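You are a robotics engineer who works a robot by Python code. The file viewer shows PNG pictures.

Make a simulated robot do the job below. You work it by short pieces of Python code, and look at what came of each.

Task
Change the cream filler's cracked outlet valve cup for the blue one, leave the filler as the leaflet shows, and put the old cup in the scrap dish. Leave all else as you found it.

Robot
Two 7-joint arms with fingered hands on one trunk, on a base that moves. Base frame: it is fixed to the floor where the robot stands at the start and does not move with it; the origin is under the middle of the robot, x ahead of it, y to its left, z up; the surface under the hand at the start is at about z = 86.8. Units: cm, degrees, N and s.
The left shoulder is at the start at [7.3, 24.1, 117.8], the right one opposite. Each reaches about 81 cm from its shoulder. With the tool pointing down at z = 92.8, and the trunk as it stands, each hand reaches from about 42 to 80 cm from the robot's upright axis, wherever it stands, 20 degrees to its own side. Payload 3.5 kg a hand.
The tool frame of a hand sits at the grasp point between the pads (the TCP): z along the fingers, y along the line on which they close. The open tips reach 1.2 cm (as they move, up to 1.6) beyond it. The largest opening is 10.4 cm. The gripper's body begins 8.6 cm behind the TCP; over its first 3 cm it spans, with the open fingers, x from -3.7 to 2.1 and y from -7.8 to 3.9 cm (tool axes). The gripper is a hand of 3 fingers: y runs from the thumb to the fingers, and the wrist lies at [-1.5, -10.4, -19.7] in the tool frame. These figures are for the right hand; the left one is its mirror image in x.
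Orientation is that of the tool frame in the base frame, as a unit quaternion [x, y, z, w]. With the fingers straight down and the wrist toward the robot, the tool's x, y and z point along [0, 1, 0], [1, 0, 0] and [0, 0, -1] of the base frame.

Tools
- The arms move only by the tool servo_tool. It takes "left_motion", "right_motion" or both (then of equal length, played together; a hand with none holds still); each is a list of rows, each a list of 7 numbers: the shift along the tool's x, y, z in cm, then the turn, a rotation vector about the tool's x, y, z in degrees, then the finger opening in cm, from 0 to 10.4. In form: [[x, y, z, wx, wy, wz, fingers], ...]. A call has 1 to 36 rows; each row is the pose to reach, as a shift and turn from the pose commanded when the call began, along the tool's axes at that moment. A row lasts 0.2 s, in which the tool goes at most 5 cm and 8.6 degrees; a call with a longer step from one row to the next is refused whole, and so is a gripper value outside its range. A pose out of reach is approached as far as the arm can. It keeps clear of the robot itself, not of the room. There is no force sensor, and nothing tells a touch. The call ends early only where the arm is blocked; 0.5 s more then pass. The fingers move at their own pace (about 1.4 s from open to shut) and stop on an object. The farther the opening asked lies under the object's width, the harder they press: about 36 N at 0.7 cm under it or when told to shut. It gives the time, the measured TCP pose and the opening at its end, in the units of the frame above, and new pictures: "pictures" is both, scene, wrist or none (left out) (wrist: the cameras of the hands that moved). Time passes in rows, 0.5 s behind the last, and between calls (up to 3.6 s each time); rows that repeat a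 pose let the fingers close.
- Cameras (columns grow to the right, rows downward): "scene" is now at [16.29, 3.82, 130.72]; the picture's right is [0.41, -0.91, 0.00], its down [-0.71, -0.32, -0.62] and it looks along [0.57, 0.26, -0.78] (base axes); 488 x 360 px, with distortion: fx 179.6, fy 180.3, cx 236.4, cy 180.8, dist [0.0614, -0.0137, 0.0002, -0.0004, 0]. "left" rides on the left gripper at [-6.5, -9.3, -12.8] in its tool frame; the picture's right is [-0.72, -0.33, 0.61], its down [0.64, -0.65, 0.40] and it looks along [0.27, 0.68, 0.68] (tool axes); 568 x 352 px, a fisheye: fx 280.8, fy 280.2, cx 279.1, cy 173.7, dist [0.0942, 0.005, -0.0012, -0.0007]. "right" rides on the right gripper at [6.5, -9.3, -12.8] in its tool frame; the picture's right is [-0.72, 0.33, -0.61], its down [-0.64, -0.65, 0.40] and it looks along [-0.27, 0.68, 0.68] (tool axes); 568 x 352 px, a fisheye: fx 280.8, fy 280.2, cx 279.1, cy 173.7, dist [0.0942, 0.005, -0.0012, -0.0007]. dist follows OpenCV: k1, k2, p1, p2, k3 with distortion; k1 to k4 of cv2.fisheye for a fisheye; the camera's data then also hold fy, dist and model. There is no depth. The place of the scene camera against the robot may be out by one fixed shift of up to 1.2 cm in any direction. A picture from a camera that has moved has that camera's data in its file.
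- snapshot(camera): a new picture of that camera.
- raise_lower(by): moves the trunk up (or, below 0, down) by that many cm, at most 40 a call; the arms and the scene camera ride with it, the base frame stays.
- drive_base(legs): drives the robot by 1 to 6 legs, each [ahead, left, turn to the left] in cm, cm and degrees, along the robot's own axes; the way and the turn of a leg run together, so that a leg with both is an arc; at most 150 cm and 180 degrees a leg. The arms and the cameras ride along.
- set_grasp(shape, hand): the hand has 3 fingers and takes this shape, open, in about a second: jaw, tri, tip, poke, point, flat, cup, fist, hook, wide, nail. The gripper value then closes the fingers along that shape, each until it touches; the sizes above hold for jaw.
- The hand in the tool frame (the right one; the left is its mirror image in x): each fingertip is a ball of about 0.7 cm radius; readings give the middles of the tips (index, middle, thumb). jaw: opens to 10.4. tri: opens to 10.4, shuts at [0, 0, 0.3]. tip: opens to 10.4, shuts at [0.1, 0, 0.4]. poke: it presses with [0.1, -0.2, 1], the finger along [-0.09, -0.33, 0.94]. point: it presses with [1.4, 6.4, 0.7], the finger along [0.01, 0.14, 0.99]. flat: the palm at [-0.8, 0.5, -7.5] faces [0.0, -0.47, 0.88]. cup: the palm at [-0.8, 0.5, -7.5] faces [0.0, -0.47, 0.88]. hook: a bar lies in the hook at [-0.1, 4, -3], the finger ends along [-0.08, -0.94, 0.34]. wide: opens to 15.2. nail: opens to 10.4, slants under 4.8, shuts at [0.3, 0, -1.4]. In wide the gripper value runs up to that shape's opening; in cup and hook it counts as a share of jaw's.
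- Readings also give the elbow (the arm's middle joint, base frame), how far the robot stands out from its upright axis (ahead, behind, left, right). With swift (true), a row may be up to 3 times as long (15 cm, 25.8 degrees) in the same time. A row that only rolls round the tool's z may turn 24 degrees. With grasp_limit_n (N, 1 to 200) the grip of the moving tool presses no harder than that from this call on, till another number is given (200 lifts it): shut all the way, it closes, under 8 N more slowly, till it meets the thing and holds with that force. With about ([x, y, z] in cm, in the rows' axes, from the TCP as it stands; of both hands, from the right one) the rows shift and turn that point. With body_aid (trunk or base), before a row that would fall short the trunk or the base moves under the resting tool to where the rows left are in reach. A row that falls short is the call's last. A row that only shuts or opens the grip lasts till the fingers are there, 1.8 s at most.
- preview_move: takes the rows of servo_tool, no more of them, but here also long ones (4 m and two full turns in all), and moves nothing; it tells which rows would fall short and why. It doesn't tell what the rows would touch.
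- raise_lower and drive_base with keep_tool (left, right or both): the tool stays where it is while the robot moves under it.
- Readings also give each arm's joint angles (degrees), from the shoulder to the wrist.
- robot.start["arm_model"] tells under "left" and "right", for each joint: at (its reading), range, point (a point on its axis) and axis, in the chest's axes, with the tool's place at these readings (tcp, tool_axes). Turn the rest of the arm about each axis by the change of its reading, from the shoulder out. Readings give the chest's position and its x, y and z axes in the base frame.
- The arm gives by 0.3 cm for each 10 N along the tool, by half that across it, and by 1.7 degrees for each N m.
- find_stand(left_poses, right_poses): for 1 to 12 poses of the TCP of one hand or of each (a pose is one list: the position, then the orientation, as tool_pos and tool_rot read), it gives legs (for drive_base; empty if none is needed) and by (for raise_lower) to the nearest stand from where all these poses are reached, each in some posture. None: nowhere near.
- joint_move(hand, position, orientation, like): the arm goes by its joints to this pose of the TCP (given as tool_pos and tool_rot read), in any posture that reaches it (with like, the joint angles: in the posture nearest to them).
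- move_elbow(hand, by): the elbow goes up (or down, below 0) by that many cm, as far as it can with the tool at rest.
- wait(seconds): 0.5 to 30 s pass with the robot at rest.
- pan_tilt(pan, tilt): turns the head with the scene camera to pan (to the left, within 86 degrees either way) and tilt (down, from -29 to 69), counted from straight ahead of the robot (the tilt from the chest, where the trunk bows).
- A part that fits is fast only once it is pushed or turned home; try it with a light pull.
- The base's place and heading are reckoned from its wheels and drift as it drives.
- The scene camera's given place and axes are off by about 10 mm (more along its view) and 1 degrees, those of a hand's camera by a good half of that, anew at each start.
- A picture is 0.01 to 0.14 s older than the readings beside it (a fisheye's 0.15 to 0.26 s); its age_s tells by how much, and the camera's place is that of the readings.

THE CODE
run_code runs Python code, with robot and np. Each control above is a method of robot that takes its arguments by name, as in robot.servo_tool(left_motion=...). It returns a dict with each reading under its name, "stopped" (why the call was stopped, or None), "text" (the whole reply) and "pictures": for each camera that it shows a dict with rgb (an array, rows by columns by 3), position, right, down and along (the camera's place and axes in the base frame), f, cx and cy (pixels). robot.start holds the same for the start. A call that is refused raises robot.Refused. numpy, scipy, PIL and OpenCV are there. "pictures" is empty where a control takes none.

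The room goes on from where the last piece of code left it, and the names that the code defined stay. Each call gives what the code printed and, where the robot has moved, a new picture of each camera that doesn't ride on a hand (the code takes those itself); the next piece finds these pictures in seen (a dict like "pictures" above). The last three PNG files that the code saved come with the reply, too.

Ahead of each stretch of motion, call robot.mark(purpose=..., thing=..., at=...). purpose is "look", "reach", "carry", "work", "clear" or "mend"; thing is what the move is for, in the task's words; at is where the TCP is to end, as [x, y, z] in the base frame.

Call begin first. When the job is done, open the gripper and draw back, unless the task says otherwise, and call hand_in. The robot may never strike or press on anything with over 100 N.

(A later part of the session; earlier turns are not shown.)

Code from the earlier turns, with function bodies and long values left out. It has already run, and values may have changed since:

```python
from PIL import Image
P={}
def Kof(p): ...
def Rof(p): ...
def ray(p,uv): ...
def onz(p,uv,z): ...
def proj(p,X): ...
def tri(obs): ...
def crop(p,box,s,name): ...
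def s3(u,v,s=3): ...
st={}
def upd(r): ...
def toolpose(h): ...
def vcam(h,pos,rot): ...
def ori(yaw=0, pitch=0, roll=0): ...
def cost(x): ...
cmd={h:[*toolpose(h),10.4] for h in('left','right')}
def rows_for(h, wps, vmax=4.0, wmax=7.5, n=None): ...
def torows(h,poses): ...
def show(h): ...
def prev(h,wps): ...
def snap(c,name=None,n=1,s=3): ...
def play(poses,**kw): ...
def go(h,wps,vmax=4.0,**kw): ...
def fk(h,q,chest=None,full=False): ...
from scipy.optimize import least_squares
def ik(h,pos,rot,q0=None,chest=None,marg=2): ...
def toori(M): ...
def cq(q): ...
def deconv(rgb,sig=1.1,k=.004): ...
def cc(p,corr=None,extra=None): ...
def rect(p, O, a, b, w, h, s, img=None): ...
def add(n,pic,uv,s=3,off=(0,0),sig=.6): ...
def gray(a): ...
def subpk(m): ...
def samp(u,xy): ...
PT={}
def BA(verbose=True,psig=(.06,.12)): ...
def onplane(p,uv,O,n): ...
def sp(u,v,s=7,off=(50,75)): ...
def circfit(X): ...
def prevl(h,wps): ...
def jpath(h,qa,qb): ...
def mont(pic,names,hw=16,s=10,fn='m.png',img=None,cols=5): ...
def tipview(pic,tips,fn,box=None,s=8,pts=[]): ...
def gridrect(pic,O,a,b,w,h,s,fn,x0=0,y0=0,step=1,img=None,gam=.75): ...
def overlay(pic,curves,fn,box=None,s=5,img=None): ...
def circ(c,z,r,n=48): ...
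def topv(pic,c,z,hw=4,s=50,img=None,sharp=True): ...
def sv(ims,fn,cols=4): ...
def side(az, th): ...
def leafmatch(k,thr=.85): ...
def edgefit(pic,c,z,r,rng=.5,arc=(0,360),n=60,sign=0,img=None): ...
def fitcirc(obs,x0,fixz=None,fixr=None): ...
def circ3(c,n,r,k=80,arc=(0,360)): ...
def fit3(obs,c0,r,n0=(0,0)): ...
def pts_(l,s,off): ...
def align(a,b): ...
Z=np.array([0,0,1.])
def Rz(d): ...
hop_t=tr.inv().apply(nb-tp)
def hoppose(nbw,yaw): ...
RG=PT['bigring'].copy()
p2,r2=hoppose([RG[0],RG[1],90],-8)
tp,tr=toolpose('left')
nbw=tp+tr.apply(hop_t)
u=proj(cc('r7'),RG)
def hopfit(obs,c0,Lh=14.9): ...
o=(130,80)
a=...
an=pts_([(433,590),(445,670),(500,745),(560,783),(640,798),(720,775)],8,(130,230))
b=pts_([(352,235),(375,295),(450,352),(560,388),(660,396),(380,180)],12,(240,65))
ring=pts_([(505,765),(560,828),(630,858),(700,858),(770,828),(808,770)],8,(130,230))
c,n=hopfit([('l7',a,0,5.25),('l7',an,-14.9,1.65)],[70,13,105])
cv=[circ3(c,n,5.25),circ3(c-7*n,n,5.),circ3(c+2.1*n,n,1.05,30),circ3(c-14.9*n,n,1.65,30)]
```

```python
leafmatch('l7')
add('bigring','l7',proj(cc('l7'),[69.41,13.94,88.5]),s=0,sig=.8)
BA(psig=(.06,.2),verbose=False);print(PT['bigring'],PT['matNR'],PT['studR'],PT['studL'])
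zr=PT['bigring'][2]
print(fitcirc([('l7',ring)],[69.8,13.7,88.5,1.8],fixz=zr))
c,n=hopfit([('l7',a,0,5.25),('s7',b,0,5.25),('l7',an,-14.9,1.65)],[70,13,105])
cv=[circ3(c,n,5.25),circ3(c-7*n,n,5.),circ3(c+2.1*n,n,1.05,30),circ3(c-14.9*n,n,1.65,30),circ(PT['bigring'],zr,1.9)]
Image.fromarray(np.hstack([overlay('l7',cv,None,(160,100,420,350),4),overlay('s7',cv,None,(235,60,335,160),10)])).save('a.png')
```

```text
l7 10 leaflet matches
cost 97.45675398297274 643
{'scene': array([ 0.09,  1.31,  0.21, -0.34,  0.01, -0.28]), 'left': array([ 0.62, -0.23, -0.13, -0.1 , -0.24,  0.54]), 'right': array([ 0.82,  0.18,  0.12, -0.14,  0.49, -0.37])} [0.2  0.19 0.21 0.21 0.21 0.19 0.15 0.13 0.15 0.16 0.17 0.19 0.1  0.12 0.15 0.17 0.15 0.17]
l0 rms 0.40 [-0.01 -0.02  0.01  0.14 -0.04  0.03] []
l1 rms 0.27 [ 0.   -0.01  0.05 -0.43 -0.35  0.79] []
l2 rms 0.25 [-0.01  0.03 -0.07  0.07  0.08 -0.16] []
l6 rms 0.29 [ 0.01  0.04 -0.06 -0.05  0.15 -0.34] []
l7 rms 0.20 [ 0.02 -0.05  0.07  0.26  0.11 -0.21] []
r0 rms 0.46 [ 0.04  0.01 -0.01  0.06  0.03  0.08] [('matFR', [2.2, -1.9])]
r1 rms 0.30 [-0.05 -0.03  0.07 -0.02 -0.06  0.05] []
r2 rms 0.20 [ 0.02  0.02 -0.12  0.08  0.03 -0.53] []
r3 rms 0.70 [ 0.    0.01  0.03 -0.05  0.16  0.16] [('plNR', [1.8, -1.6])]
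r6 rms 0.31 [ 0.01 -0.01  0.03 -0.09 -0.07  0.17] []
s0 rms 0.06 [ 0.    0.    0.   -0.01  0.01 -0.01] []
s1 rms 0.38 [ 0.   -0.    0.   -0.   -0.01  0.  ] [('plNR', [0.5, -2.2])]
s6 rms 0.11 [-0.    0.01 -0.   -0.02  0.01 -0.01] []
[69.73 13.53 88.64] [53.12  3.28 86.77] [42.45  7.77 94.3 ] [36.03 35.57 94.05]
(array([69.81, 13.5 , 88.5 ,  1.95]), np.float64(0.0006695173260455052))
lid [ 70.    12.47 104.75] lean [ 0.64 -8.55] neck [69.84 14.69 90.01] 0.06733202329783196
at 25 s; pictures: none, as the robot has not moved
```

View /workdir/runs/start0/a.png

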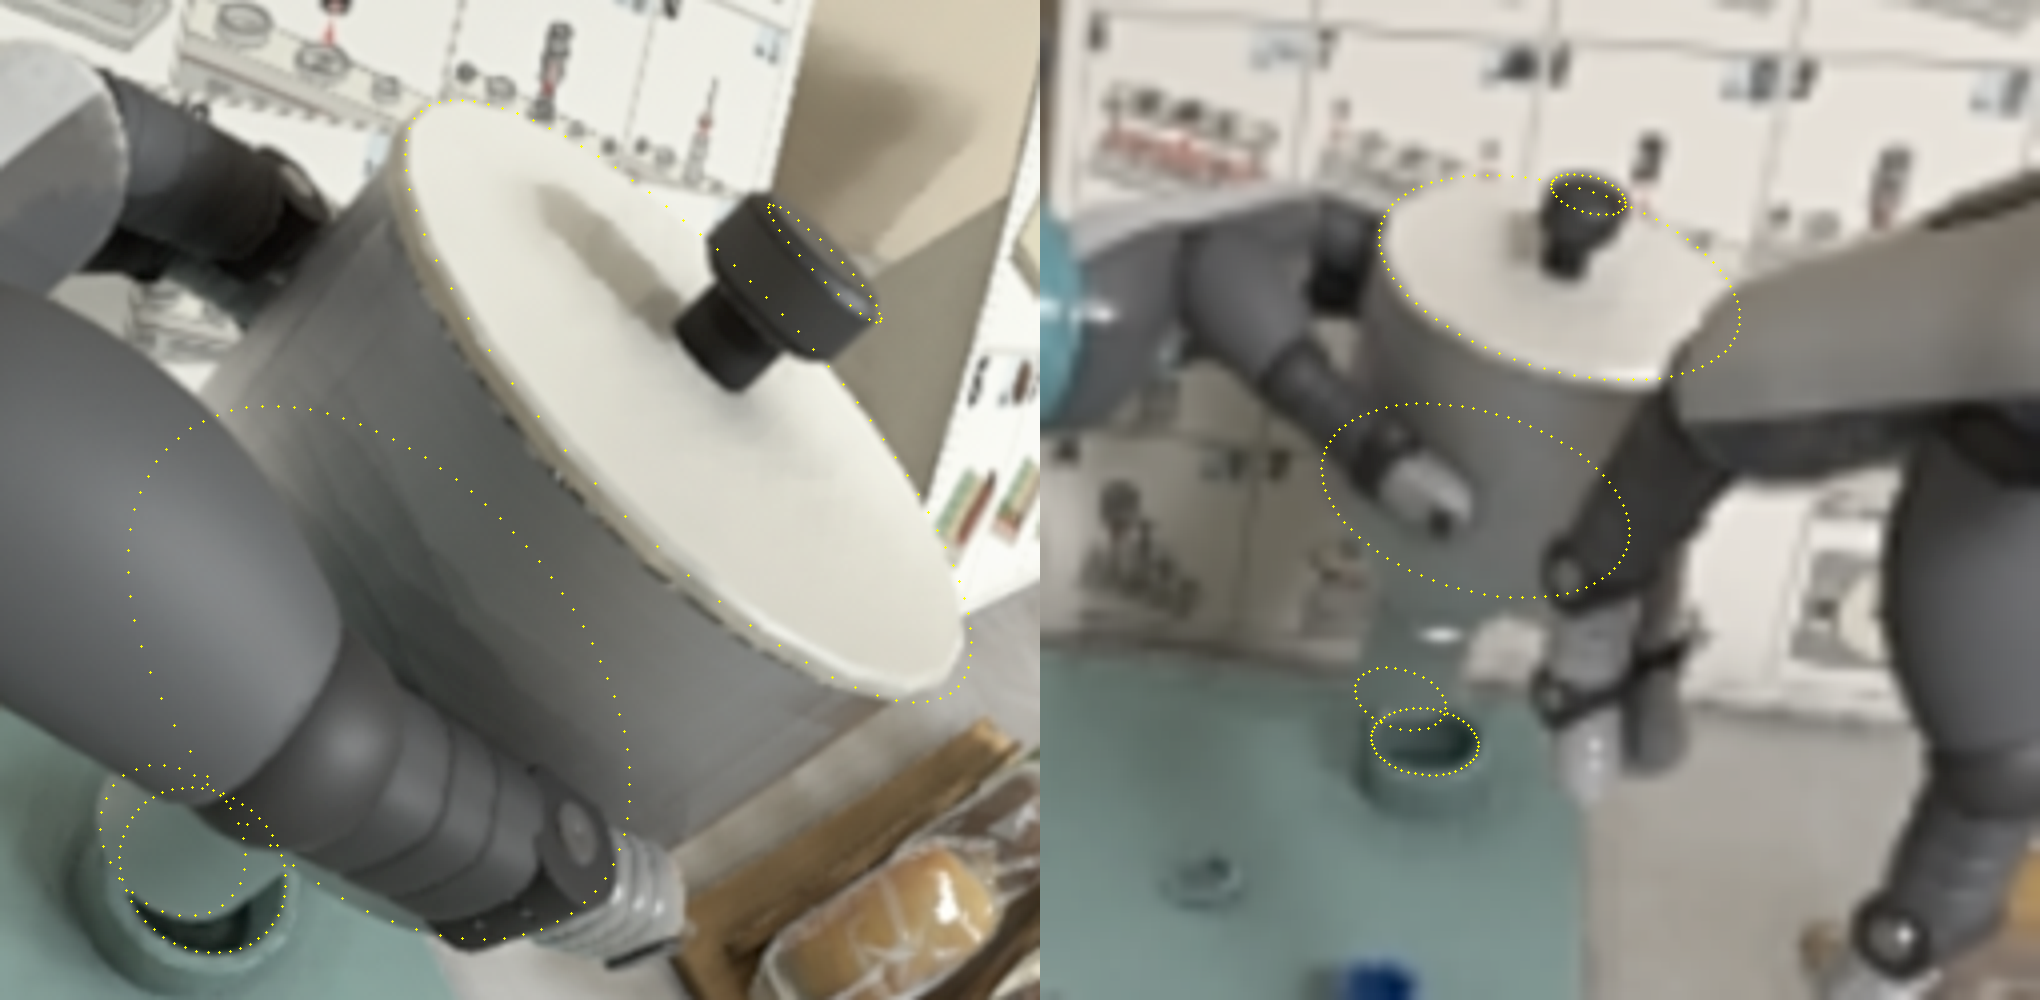

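```python
bn=pts_([(355,835),(390,830),(425,815),(440,795)],12,(240,65))
def fitneck(obs,c0,n,r=1.65):
    def f(x):
        out=[]
        for k,u in obs:
            p=cc(k);d=ray(p,u).reshape(-1,3);t=((x-p['position'])@n)/(d@n);X=p['position']+d*t[:,None];out.append(np.linalg.norm(X-x,axis=1)-r)
        return np.concatenate(out+[(x-c0)*.15])
    s=least_squares(f,c0);return s.x,s.fun.round(2)
nb,res=fitneck([('l7',an),('s7',bn)],c-14.9*n,n);print(nb,res)
tp,tr=toolpose('left');hop_t=tr.inv().apply(nb-tp);hop_n=tr.inv().apply(n);print(hop_t,hop_n)
r=upd(robot.move_elbow(hand='left',by=7));print(st['left_elbow'],r['stopped'])
Rhl=align(cmd['left'][1].apply(hop_n),Z)*cmd['left'][1]
RG=np.array([69.78,13.52,88.6])
p2,r2=hoppose([RG[0],RG[1],89.3],0)
go('left',[(p2,r2,None,.8)]);print(st['left_elbow'])
snap('left','l8',n=4,s=0);snap('scene','s8',n=6,s=0)
tp,tr=toolpose('left');nbw=tp+tr.apply(hop_t);nn=tr.apply(hop_n);print(nbw)
cv=[circ(RG,RG[2],1.93),circ3(nbw,nn,1.65,30),circ3(nbw+14.9*nn,nn,5.25)]
overlay('l8',cv,'a.png',(130,80,440,352),5);overlay('s8',cv,'b.png',(235,70,315,160),12);
```

```text
[69.92 14.44 89.39] [ 0.18  0.08 -0.05 -0.1  -0.04  0.21  0.4  -0.18 -0.14  0.35  0.01 -0.04 -0.09]
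[10.48  0.19  2.57] [-0.99 -0.04 -0.15]
[32.79, 39.4, 110.21] None
left pos [ 70.11  14.64 100.17] err [0.1  0.12 0.13] rerr [ 0.14 -0.27 -0.09] open 9.22 J [74.2, 33.6, -69.9, 50.7, 158.3, -36.2, -6.6]
[32.13, 38.57, 107.19]
[69.93 13.66 89.43]
at 27 s; pictures: scene, a.png, b.png
```

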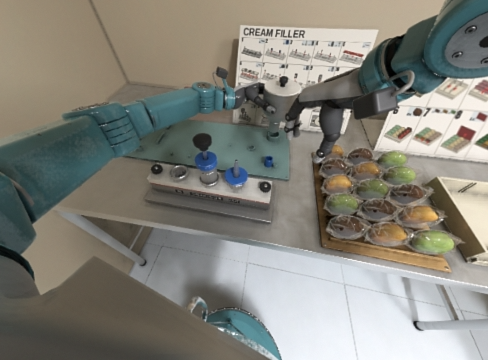

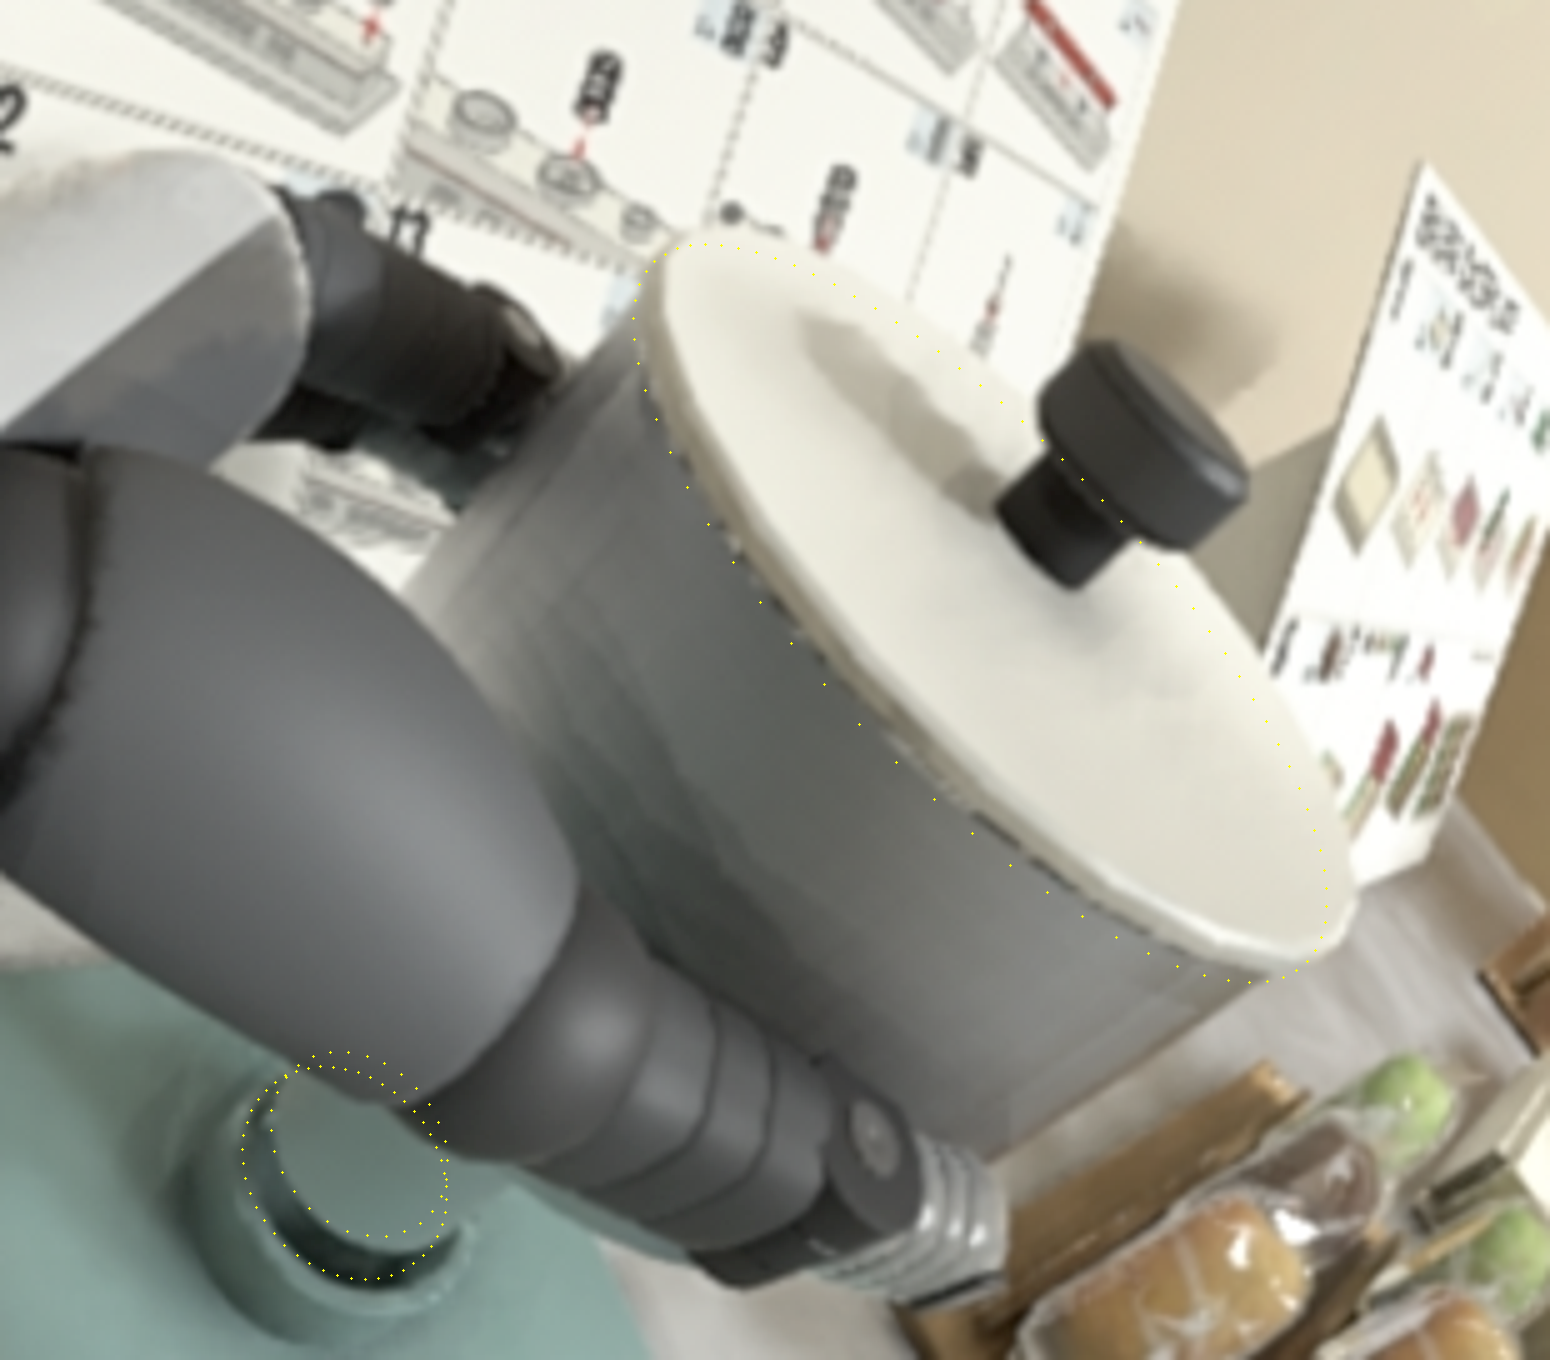

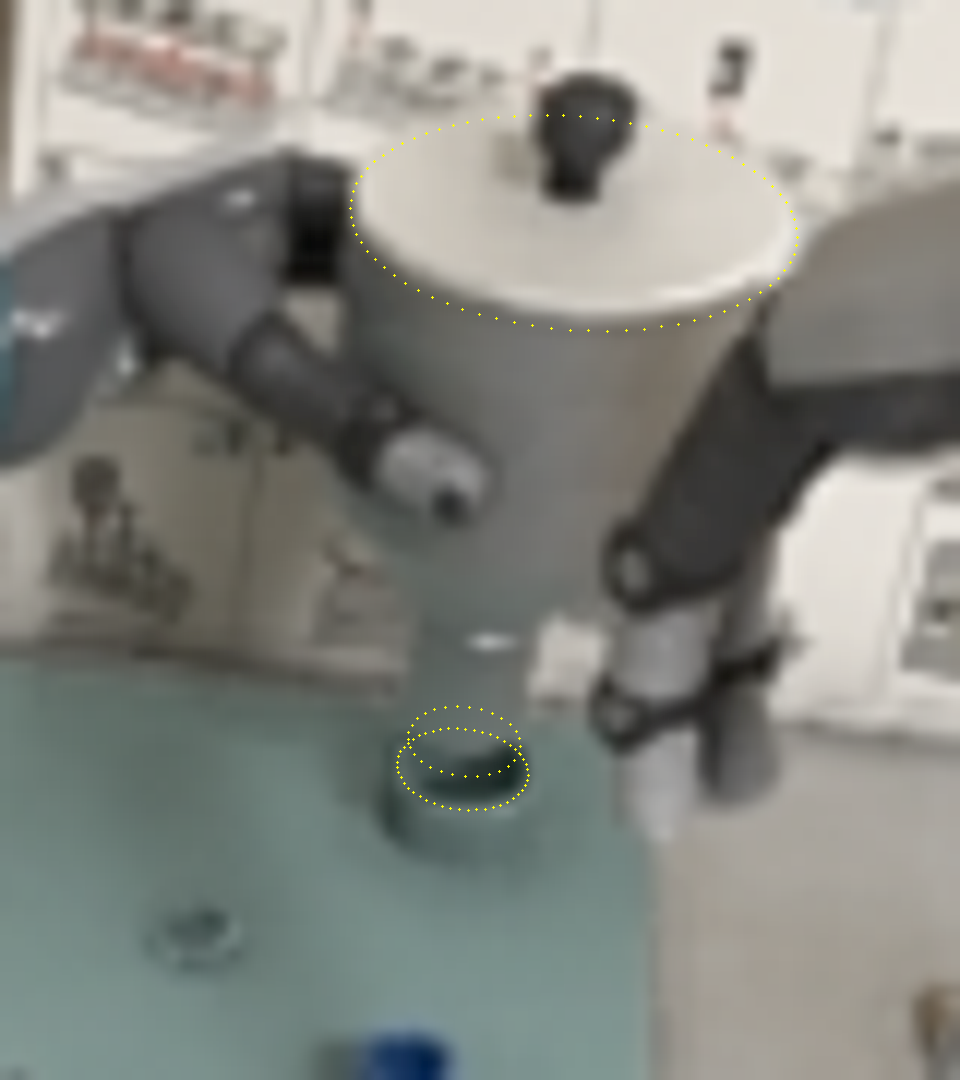

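```python
pl=cmd['left'][0]+[0.03,0,-2.6]
go('left',[(pl,None,None,.45)]);print(st['left_elbow'])
snap('left','l9',n=4,s=0);snap('scene','s9',n=6,s=0)
tp,tr=toolpose('left');nbw=tp+tr.apply(hop_t);nn=tr.apply(hop_n);print(nbw)
cv=[circ(RG,RG[2],1.93),circ3(nbw,nn,1.65,30),circ3(nbw+14.9*nn,nn,5.25)]
overlay('l9',cv,'a.png',(130,80,440,352),5);overlay('s9',cv,'b.png',(235,70,315,160),12);
```

```text
left pos [70.15 14.4  98.33] err [ 0.11 -0.12  0.89] rerr [-0.43 -0.85 -0.12] open 9.23 J [68.2, 29.2, -56.6, 46.0, 145.7, -40.5, -5.2]
[31.46, 36.42, 104.53]
[70.08 13.32 87.6 ]
at 29 s; pictures: scene, a.png, b.png
```

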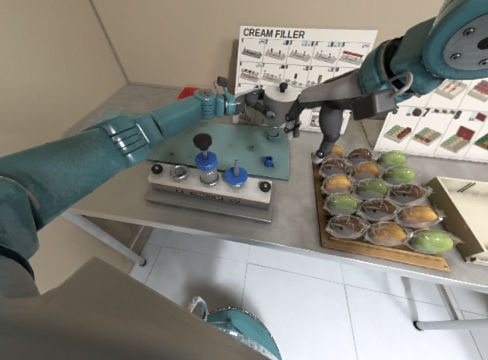

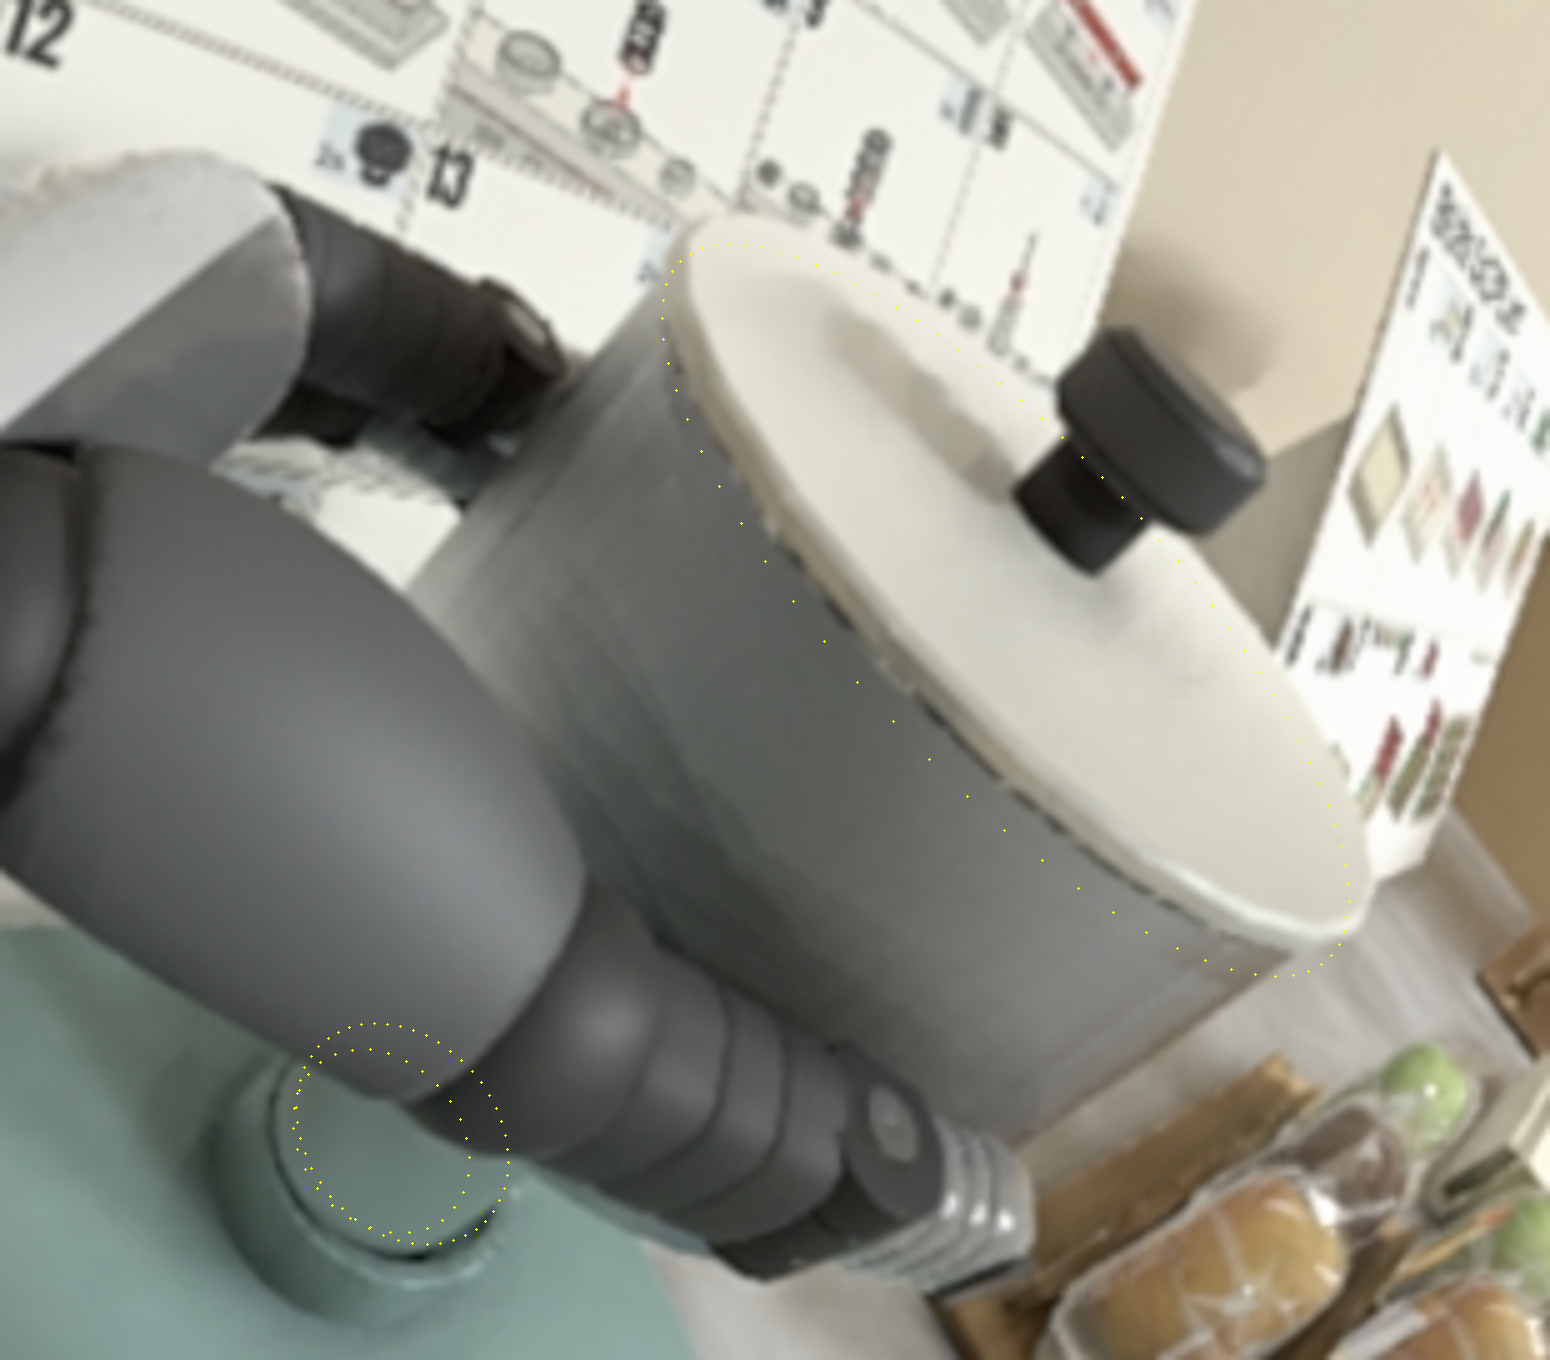

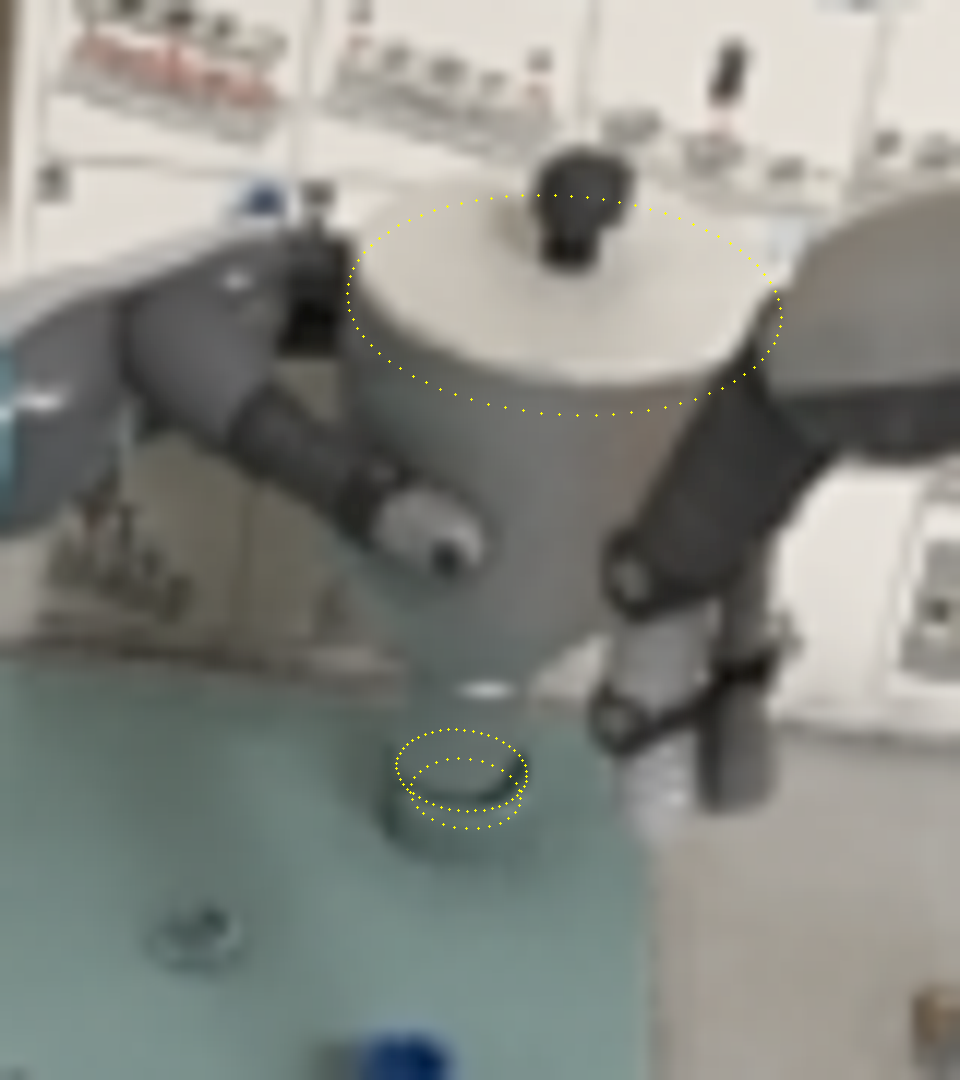

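```python
snap('left','l9',n=12,s=0);snap('scene','s9',n=15,s=0)
def enh(p,box,s,lo=None):
    t=np.array(Image.fromarray(p['rgb']).crop(box).resize(((box[2]-box[0])*s,(box[3]-box[1])*s),Image.BICUBIC)).astype(float)
    l,h=np.percentile(t,[.5,99.5]);return np.clip((t-l)/(h-l)*255,0,255).astype(np.uint8)
Image.fromarray(np.hstack([enh(P['l9'],(165,280,245,352),12),enh(P['l8'],(165,280,245,352),12)])).save('a.png')
Image.fromarray(np.hstack([enh(P['s9'],(258,115,292,147),25),enh(P['s8'],(258,115,292,147),25)])).save('b.png')
sv([topv('l9',RG,88.6,hw=3.5,s=70),topv('l8',RG,88.6,hw=3.5,s=70),topv('l7',RG,88.6,hw=3.5,s=70),topv('r1',RG,88.6,hw=3.5,s=70)],'c.png')
```

```text
at 29 s; pictures: a.png, b.png, c.png
```

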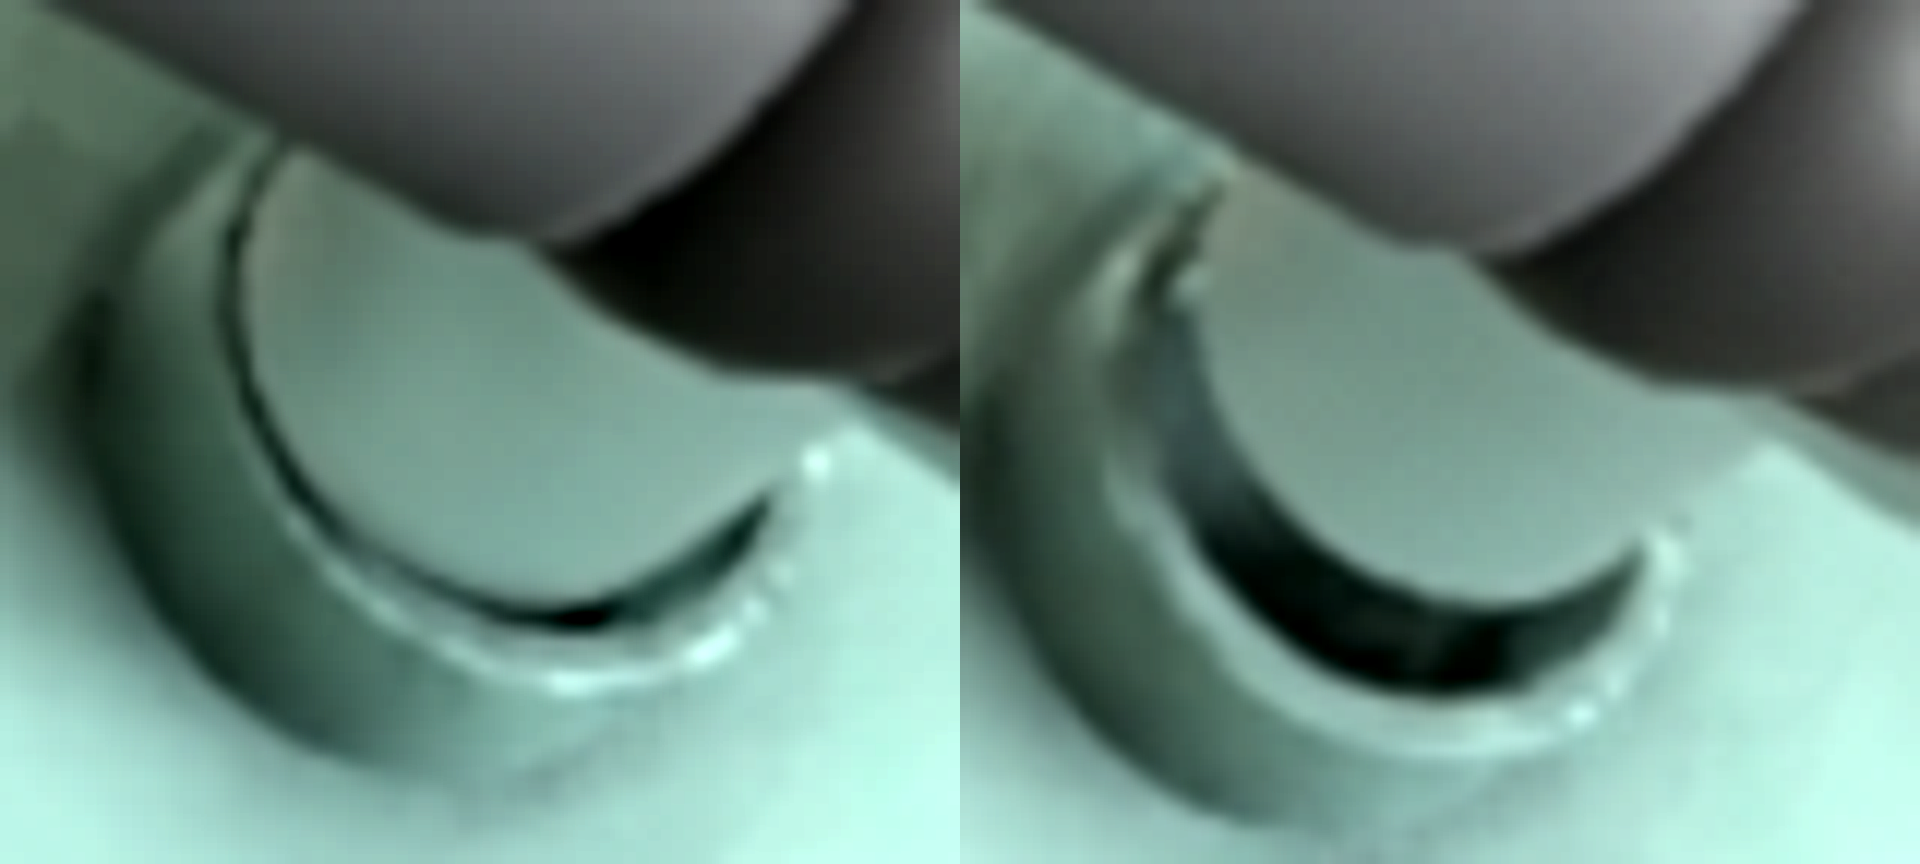

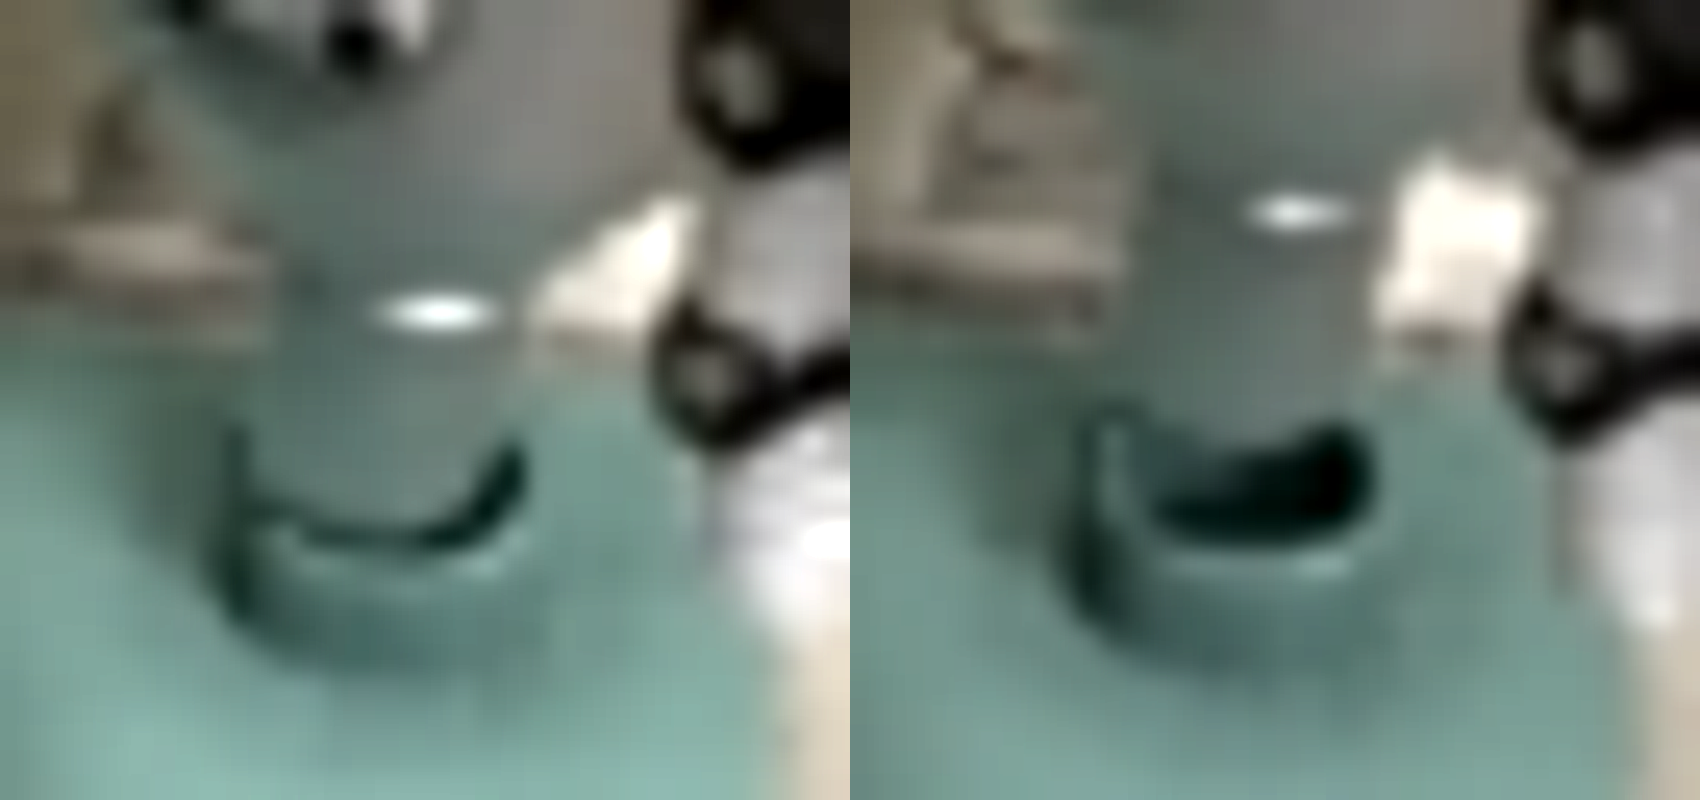

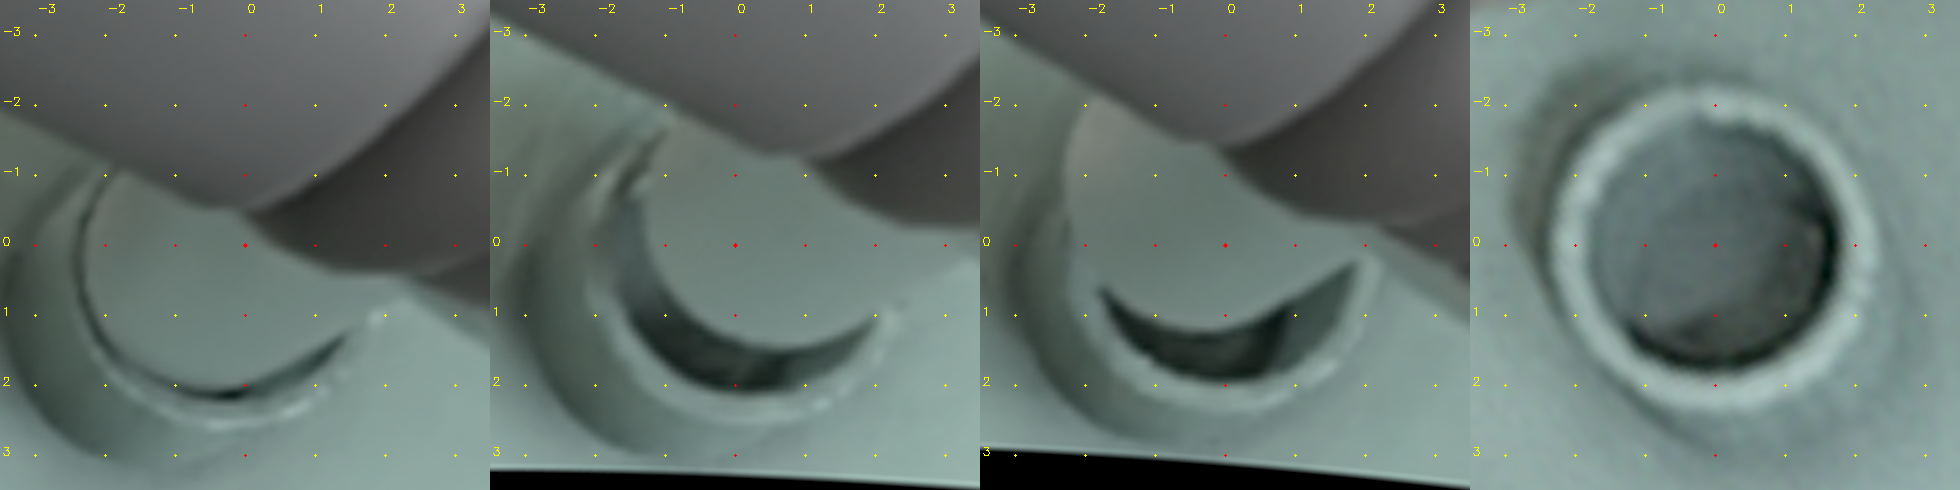

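```python
robot.mark(purpose='mend',thing='hopper: neck caught on the rim of its ring',at=(pl+[0,-.28,-.3]).tolist())
go('left',[(pl+[0,0,1.3],None,None,.65),(pl+[0,-.3,1.4],None,None,.3),(pl+[0,-.3,.2],None,None,.25)]);print(st['left_elbow'])
snap('left','l10',n=6,s=0);snap('scene','s10',n=8,s=0)
Image.fromarray(np.hstack([enh(P['l10'],(165,280,245,352),11),enh(P['s10'],(258,115,294,151),22)])).save('a.png')
```

```text
left pos [70.06 14.22 98.36] err [ 0.02 -0.    0.72] rerr [-0.2  -0.84 -0.12] open 9.24 J [65.8, 27.9, -49.6, 46.9, 137.1, -41.4, -1.7]
[31.69, 36.22, 103.98]
at 31 s; pictures: scene, a.png
```

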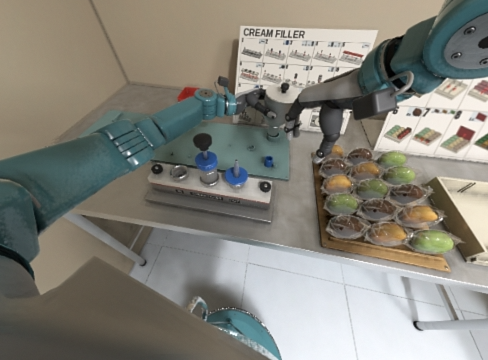

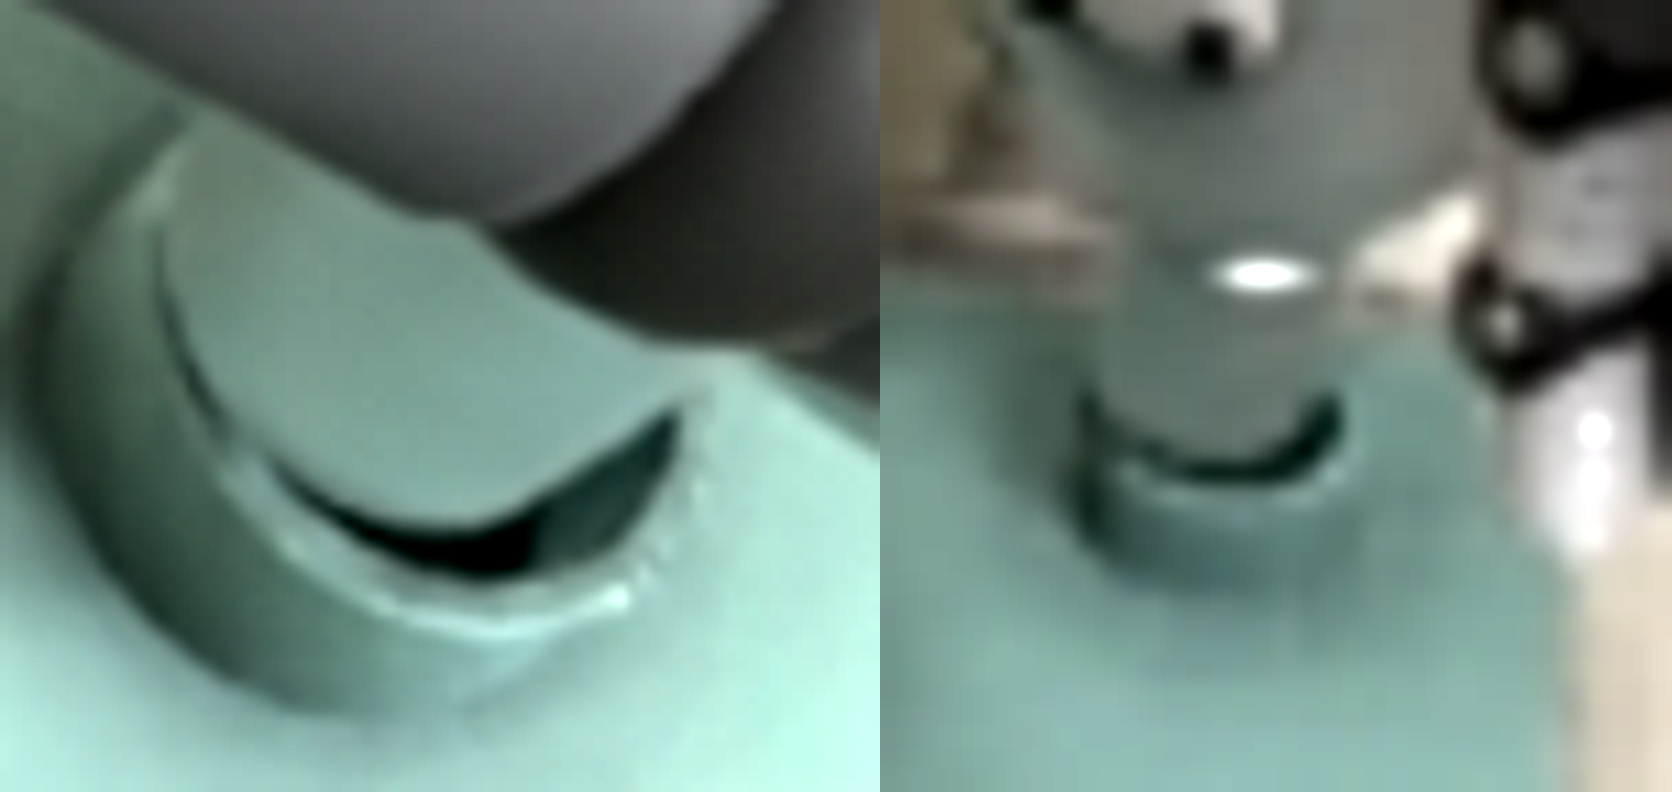

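```python
o=(165,280)
nk=pts_([(165,270),(190,360),(260,450),(340,503),(430,527),(490,520)],11,o)
ri=pts_([(290,485),(350,535),(420,567),(490,578),(560,560),(625,520),(668,460)],11,o)
for r_ in(None,1.8):print('neck',fitcirc([('l10',nk)],[69.8,13.7,88.6,1.8],fixz=88.6,fixr=r_))
for r_ in(None,1.9):print('ring',fitcirc([('l10',ri)],[69.8,13.7,88.6,1.9],fixz=88.6,fixr=r_))
crop(P['l10'],(130,80,440,352),5,'a.png');crop(P['s10'],(240,65,320,155),12,'b.png')
sv([topv('l9',RG,88.6,hw=3.5,s=70),topv('l10',RG,88.6,hw=3.5,s=70),topv('s10',RG,88.6,hw=3.5,s=70)],'c.png')
```

```text
neck (array([69.94, 14.07, 88.6 ,  1.84]), np.float64(0.0024128157543340523))
neck (array([69.91, 14.09, 88.6 ,  1.8 ]), np.float64(0.005171084770771217))
ring (array([69.74, 13.71, 88.6 ,  1.99]), np.float64(0.012457166258240449))
ring (array([69.63, 13.71, 88.6 ,  1.9 ]), np.float64(0.001681718538397492))
at 31 s; pictures: a.png, b.png, c.png
```

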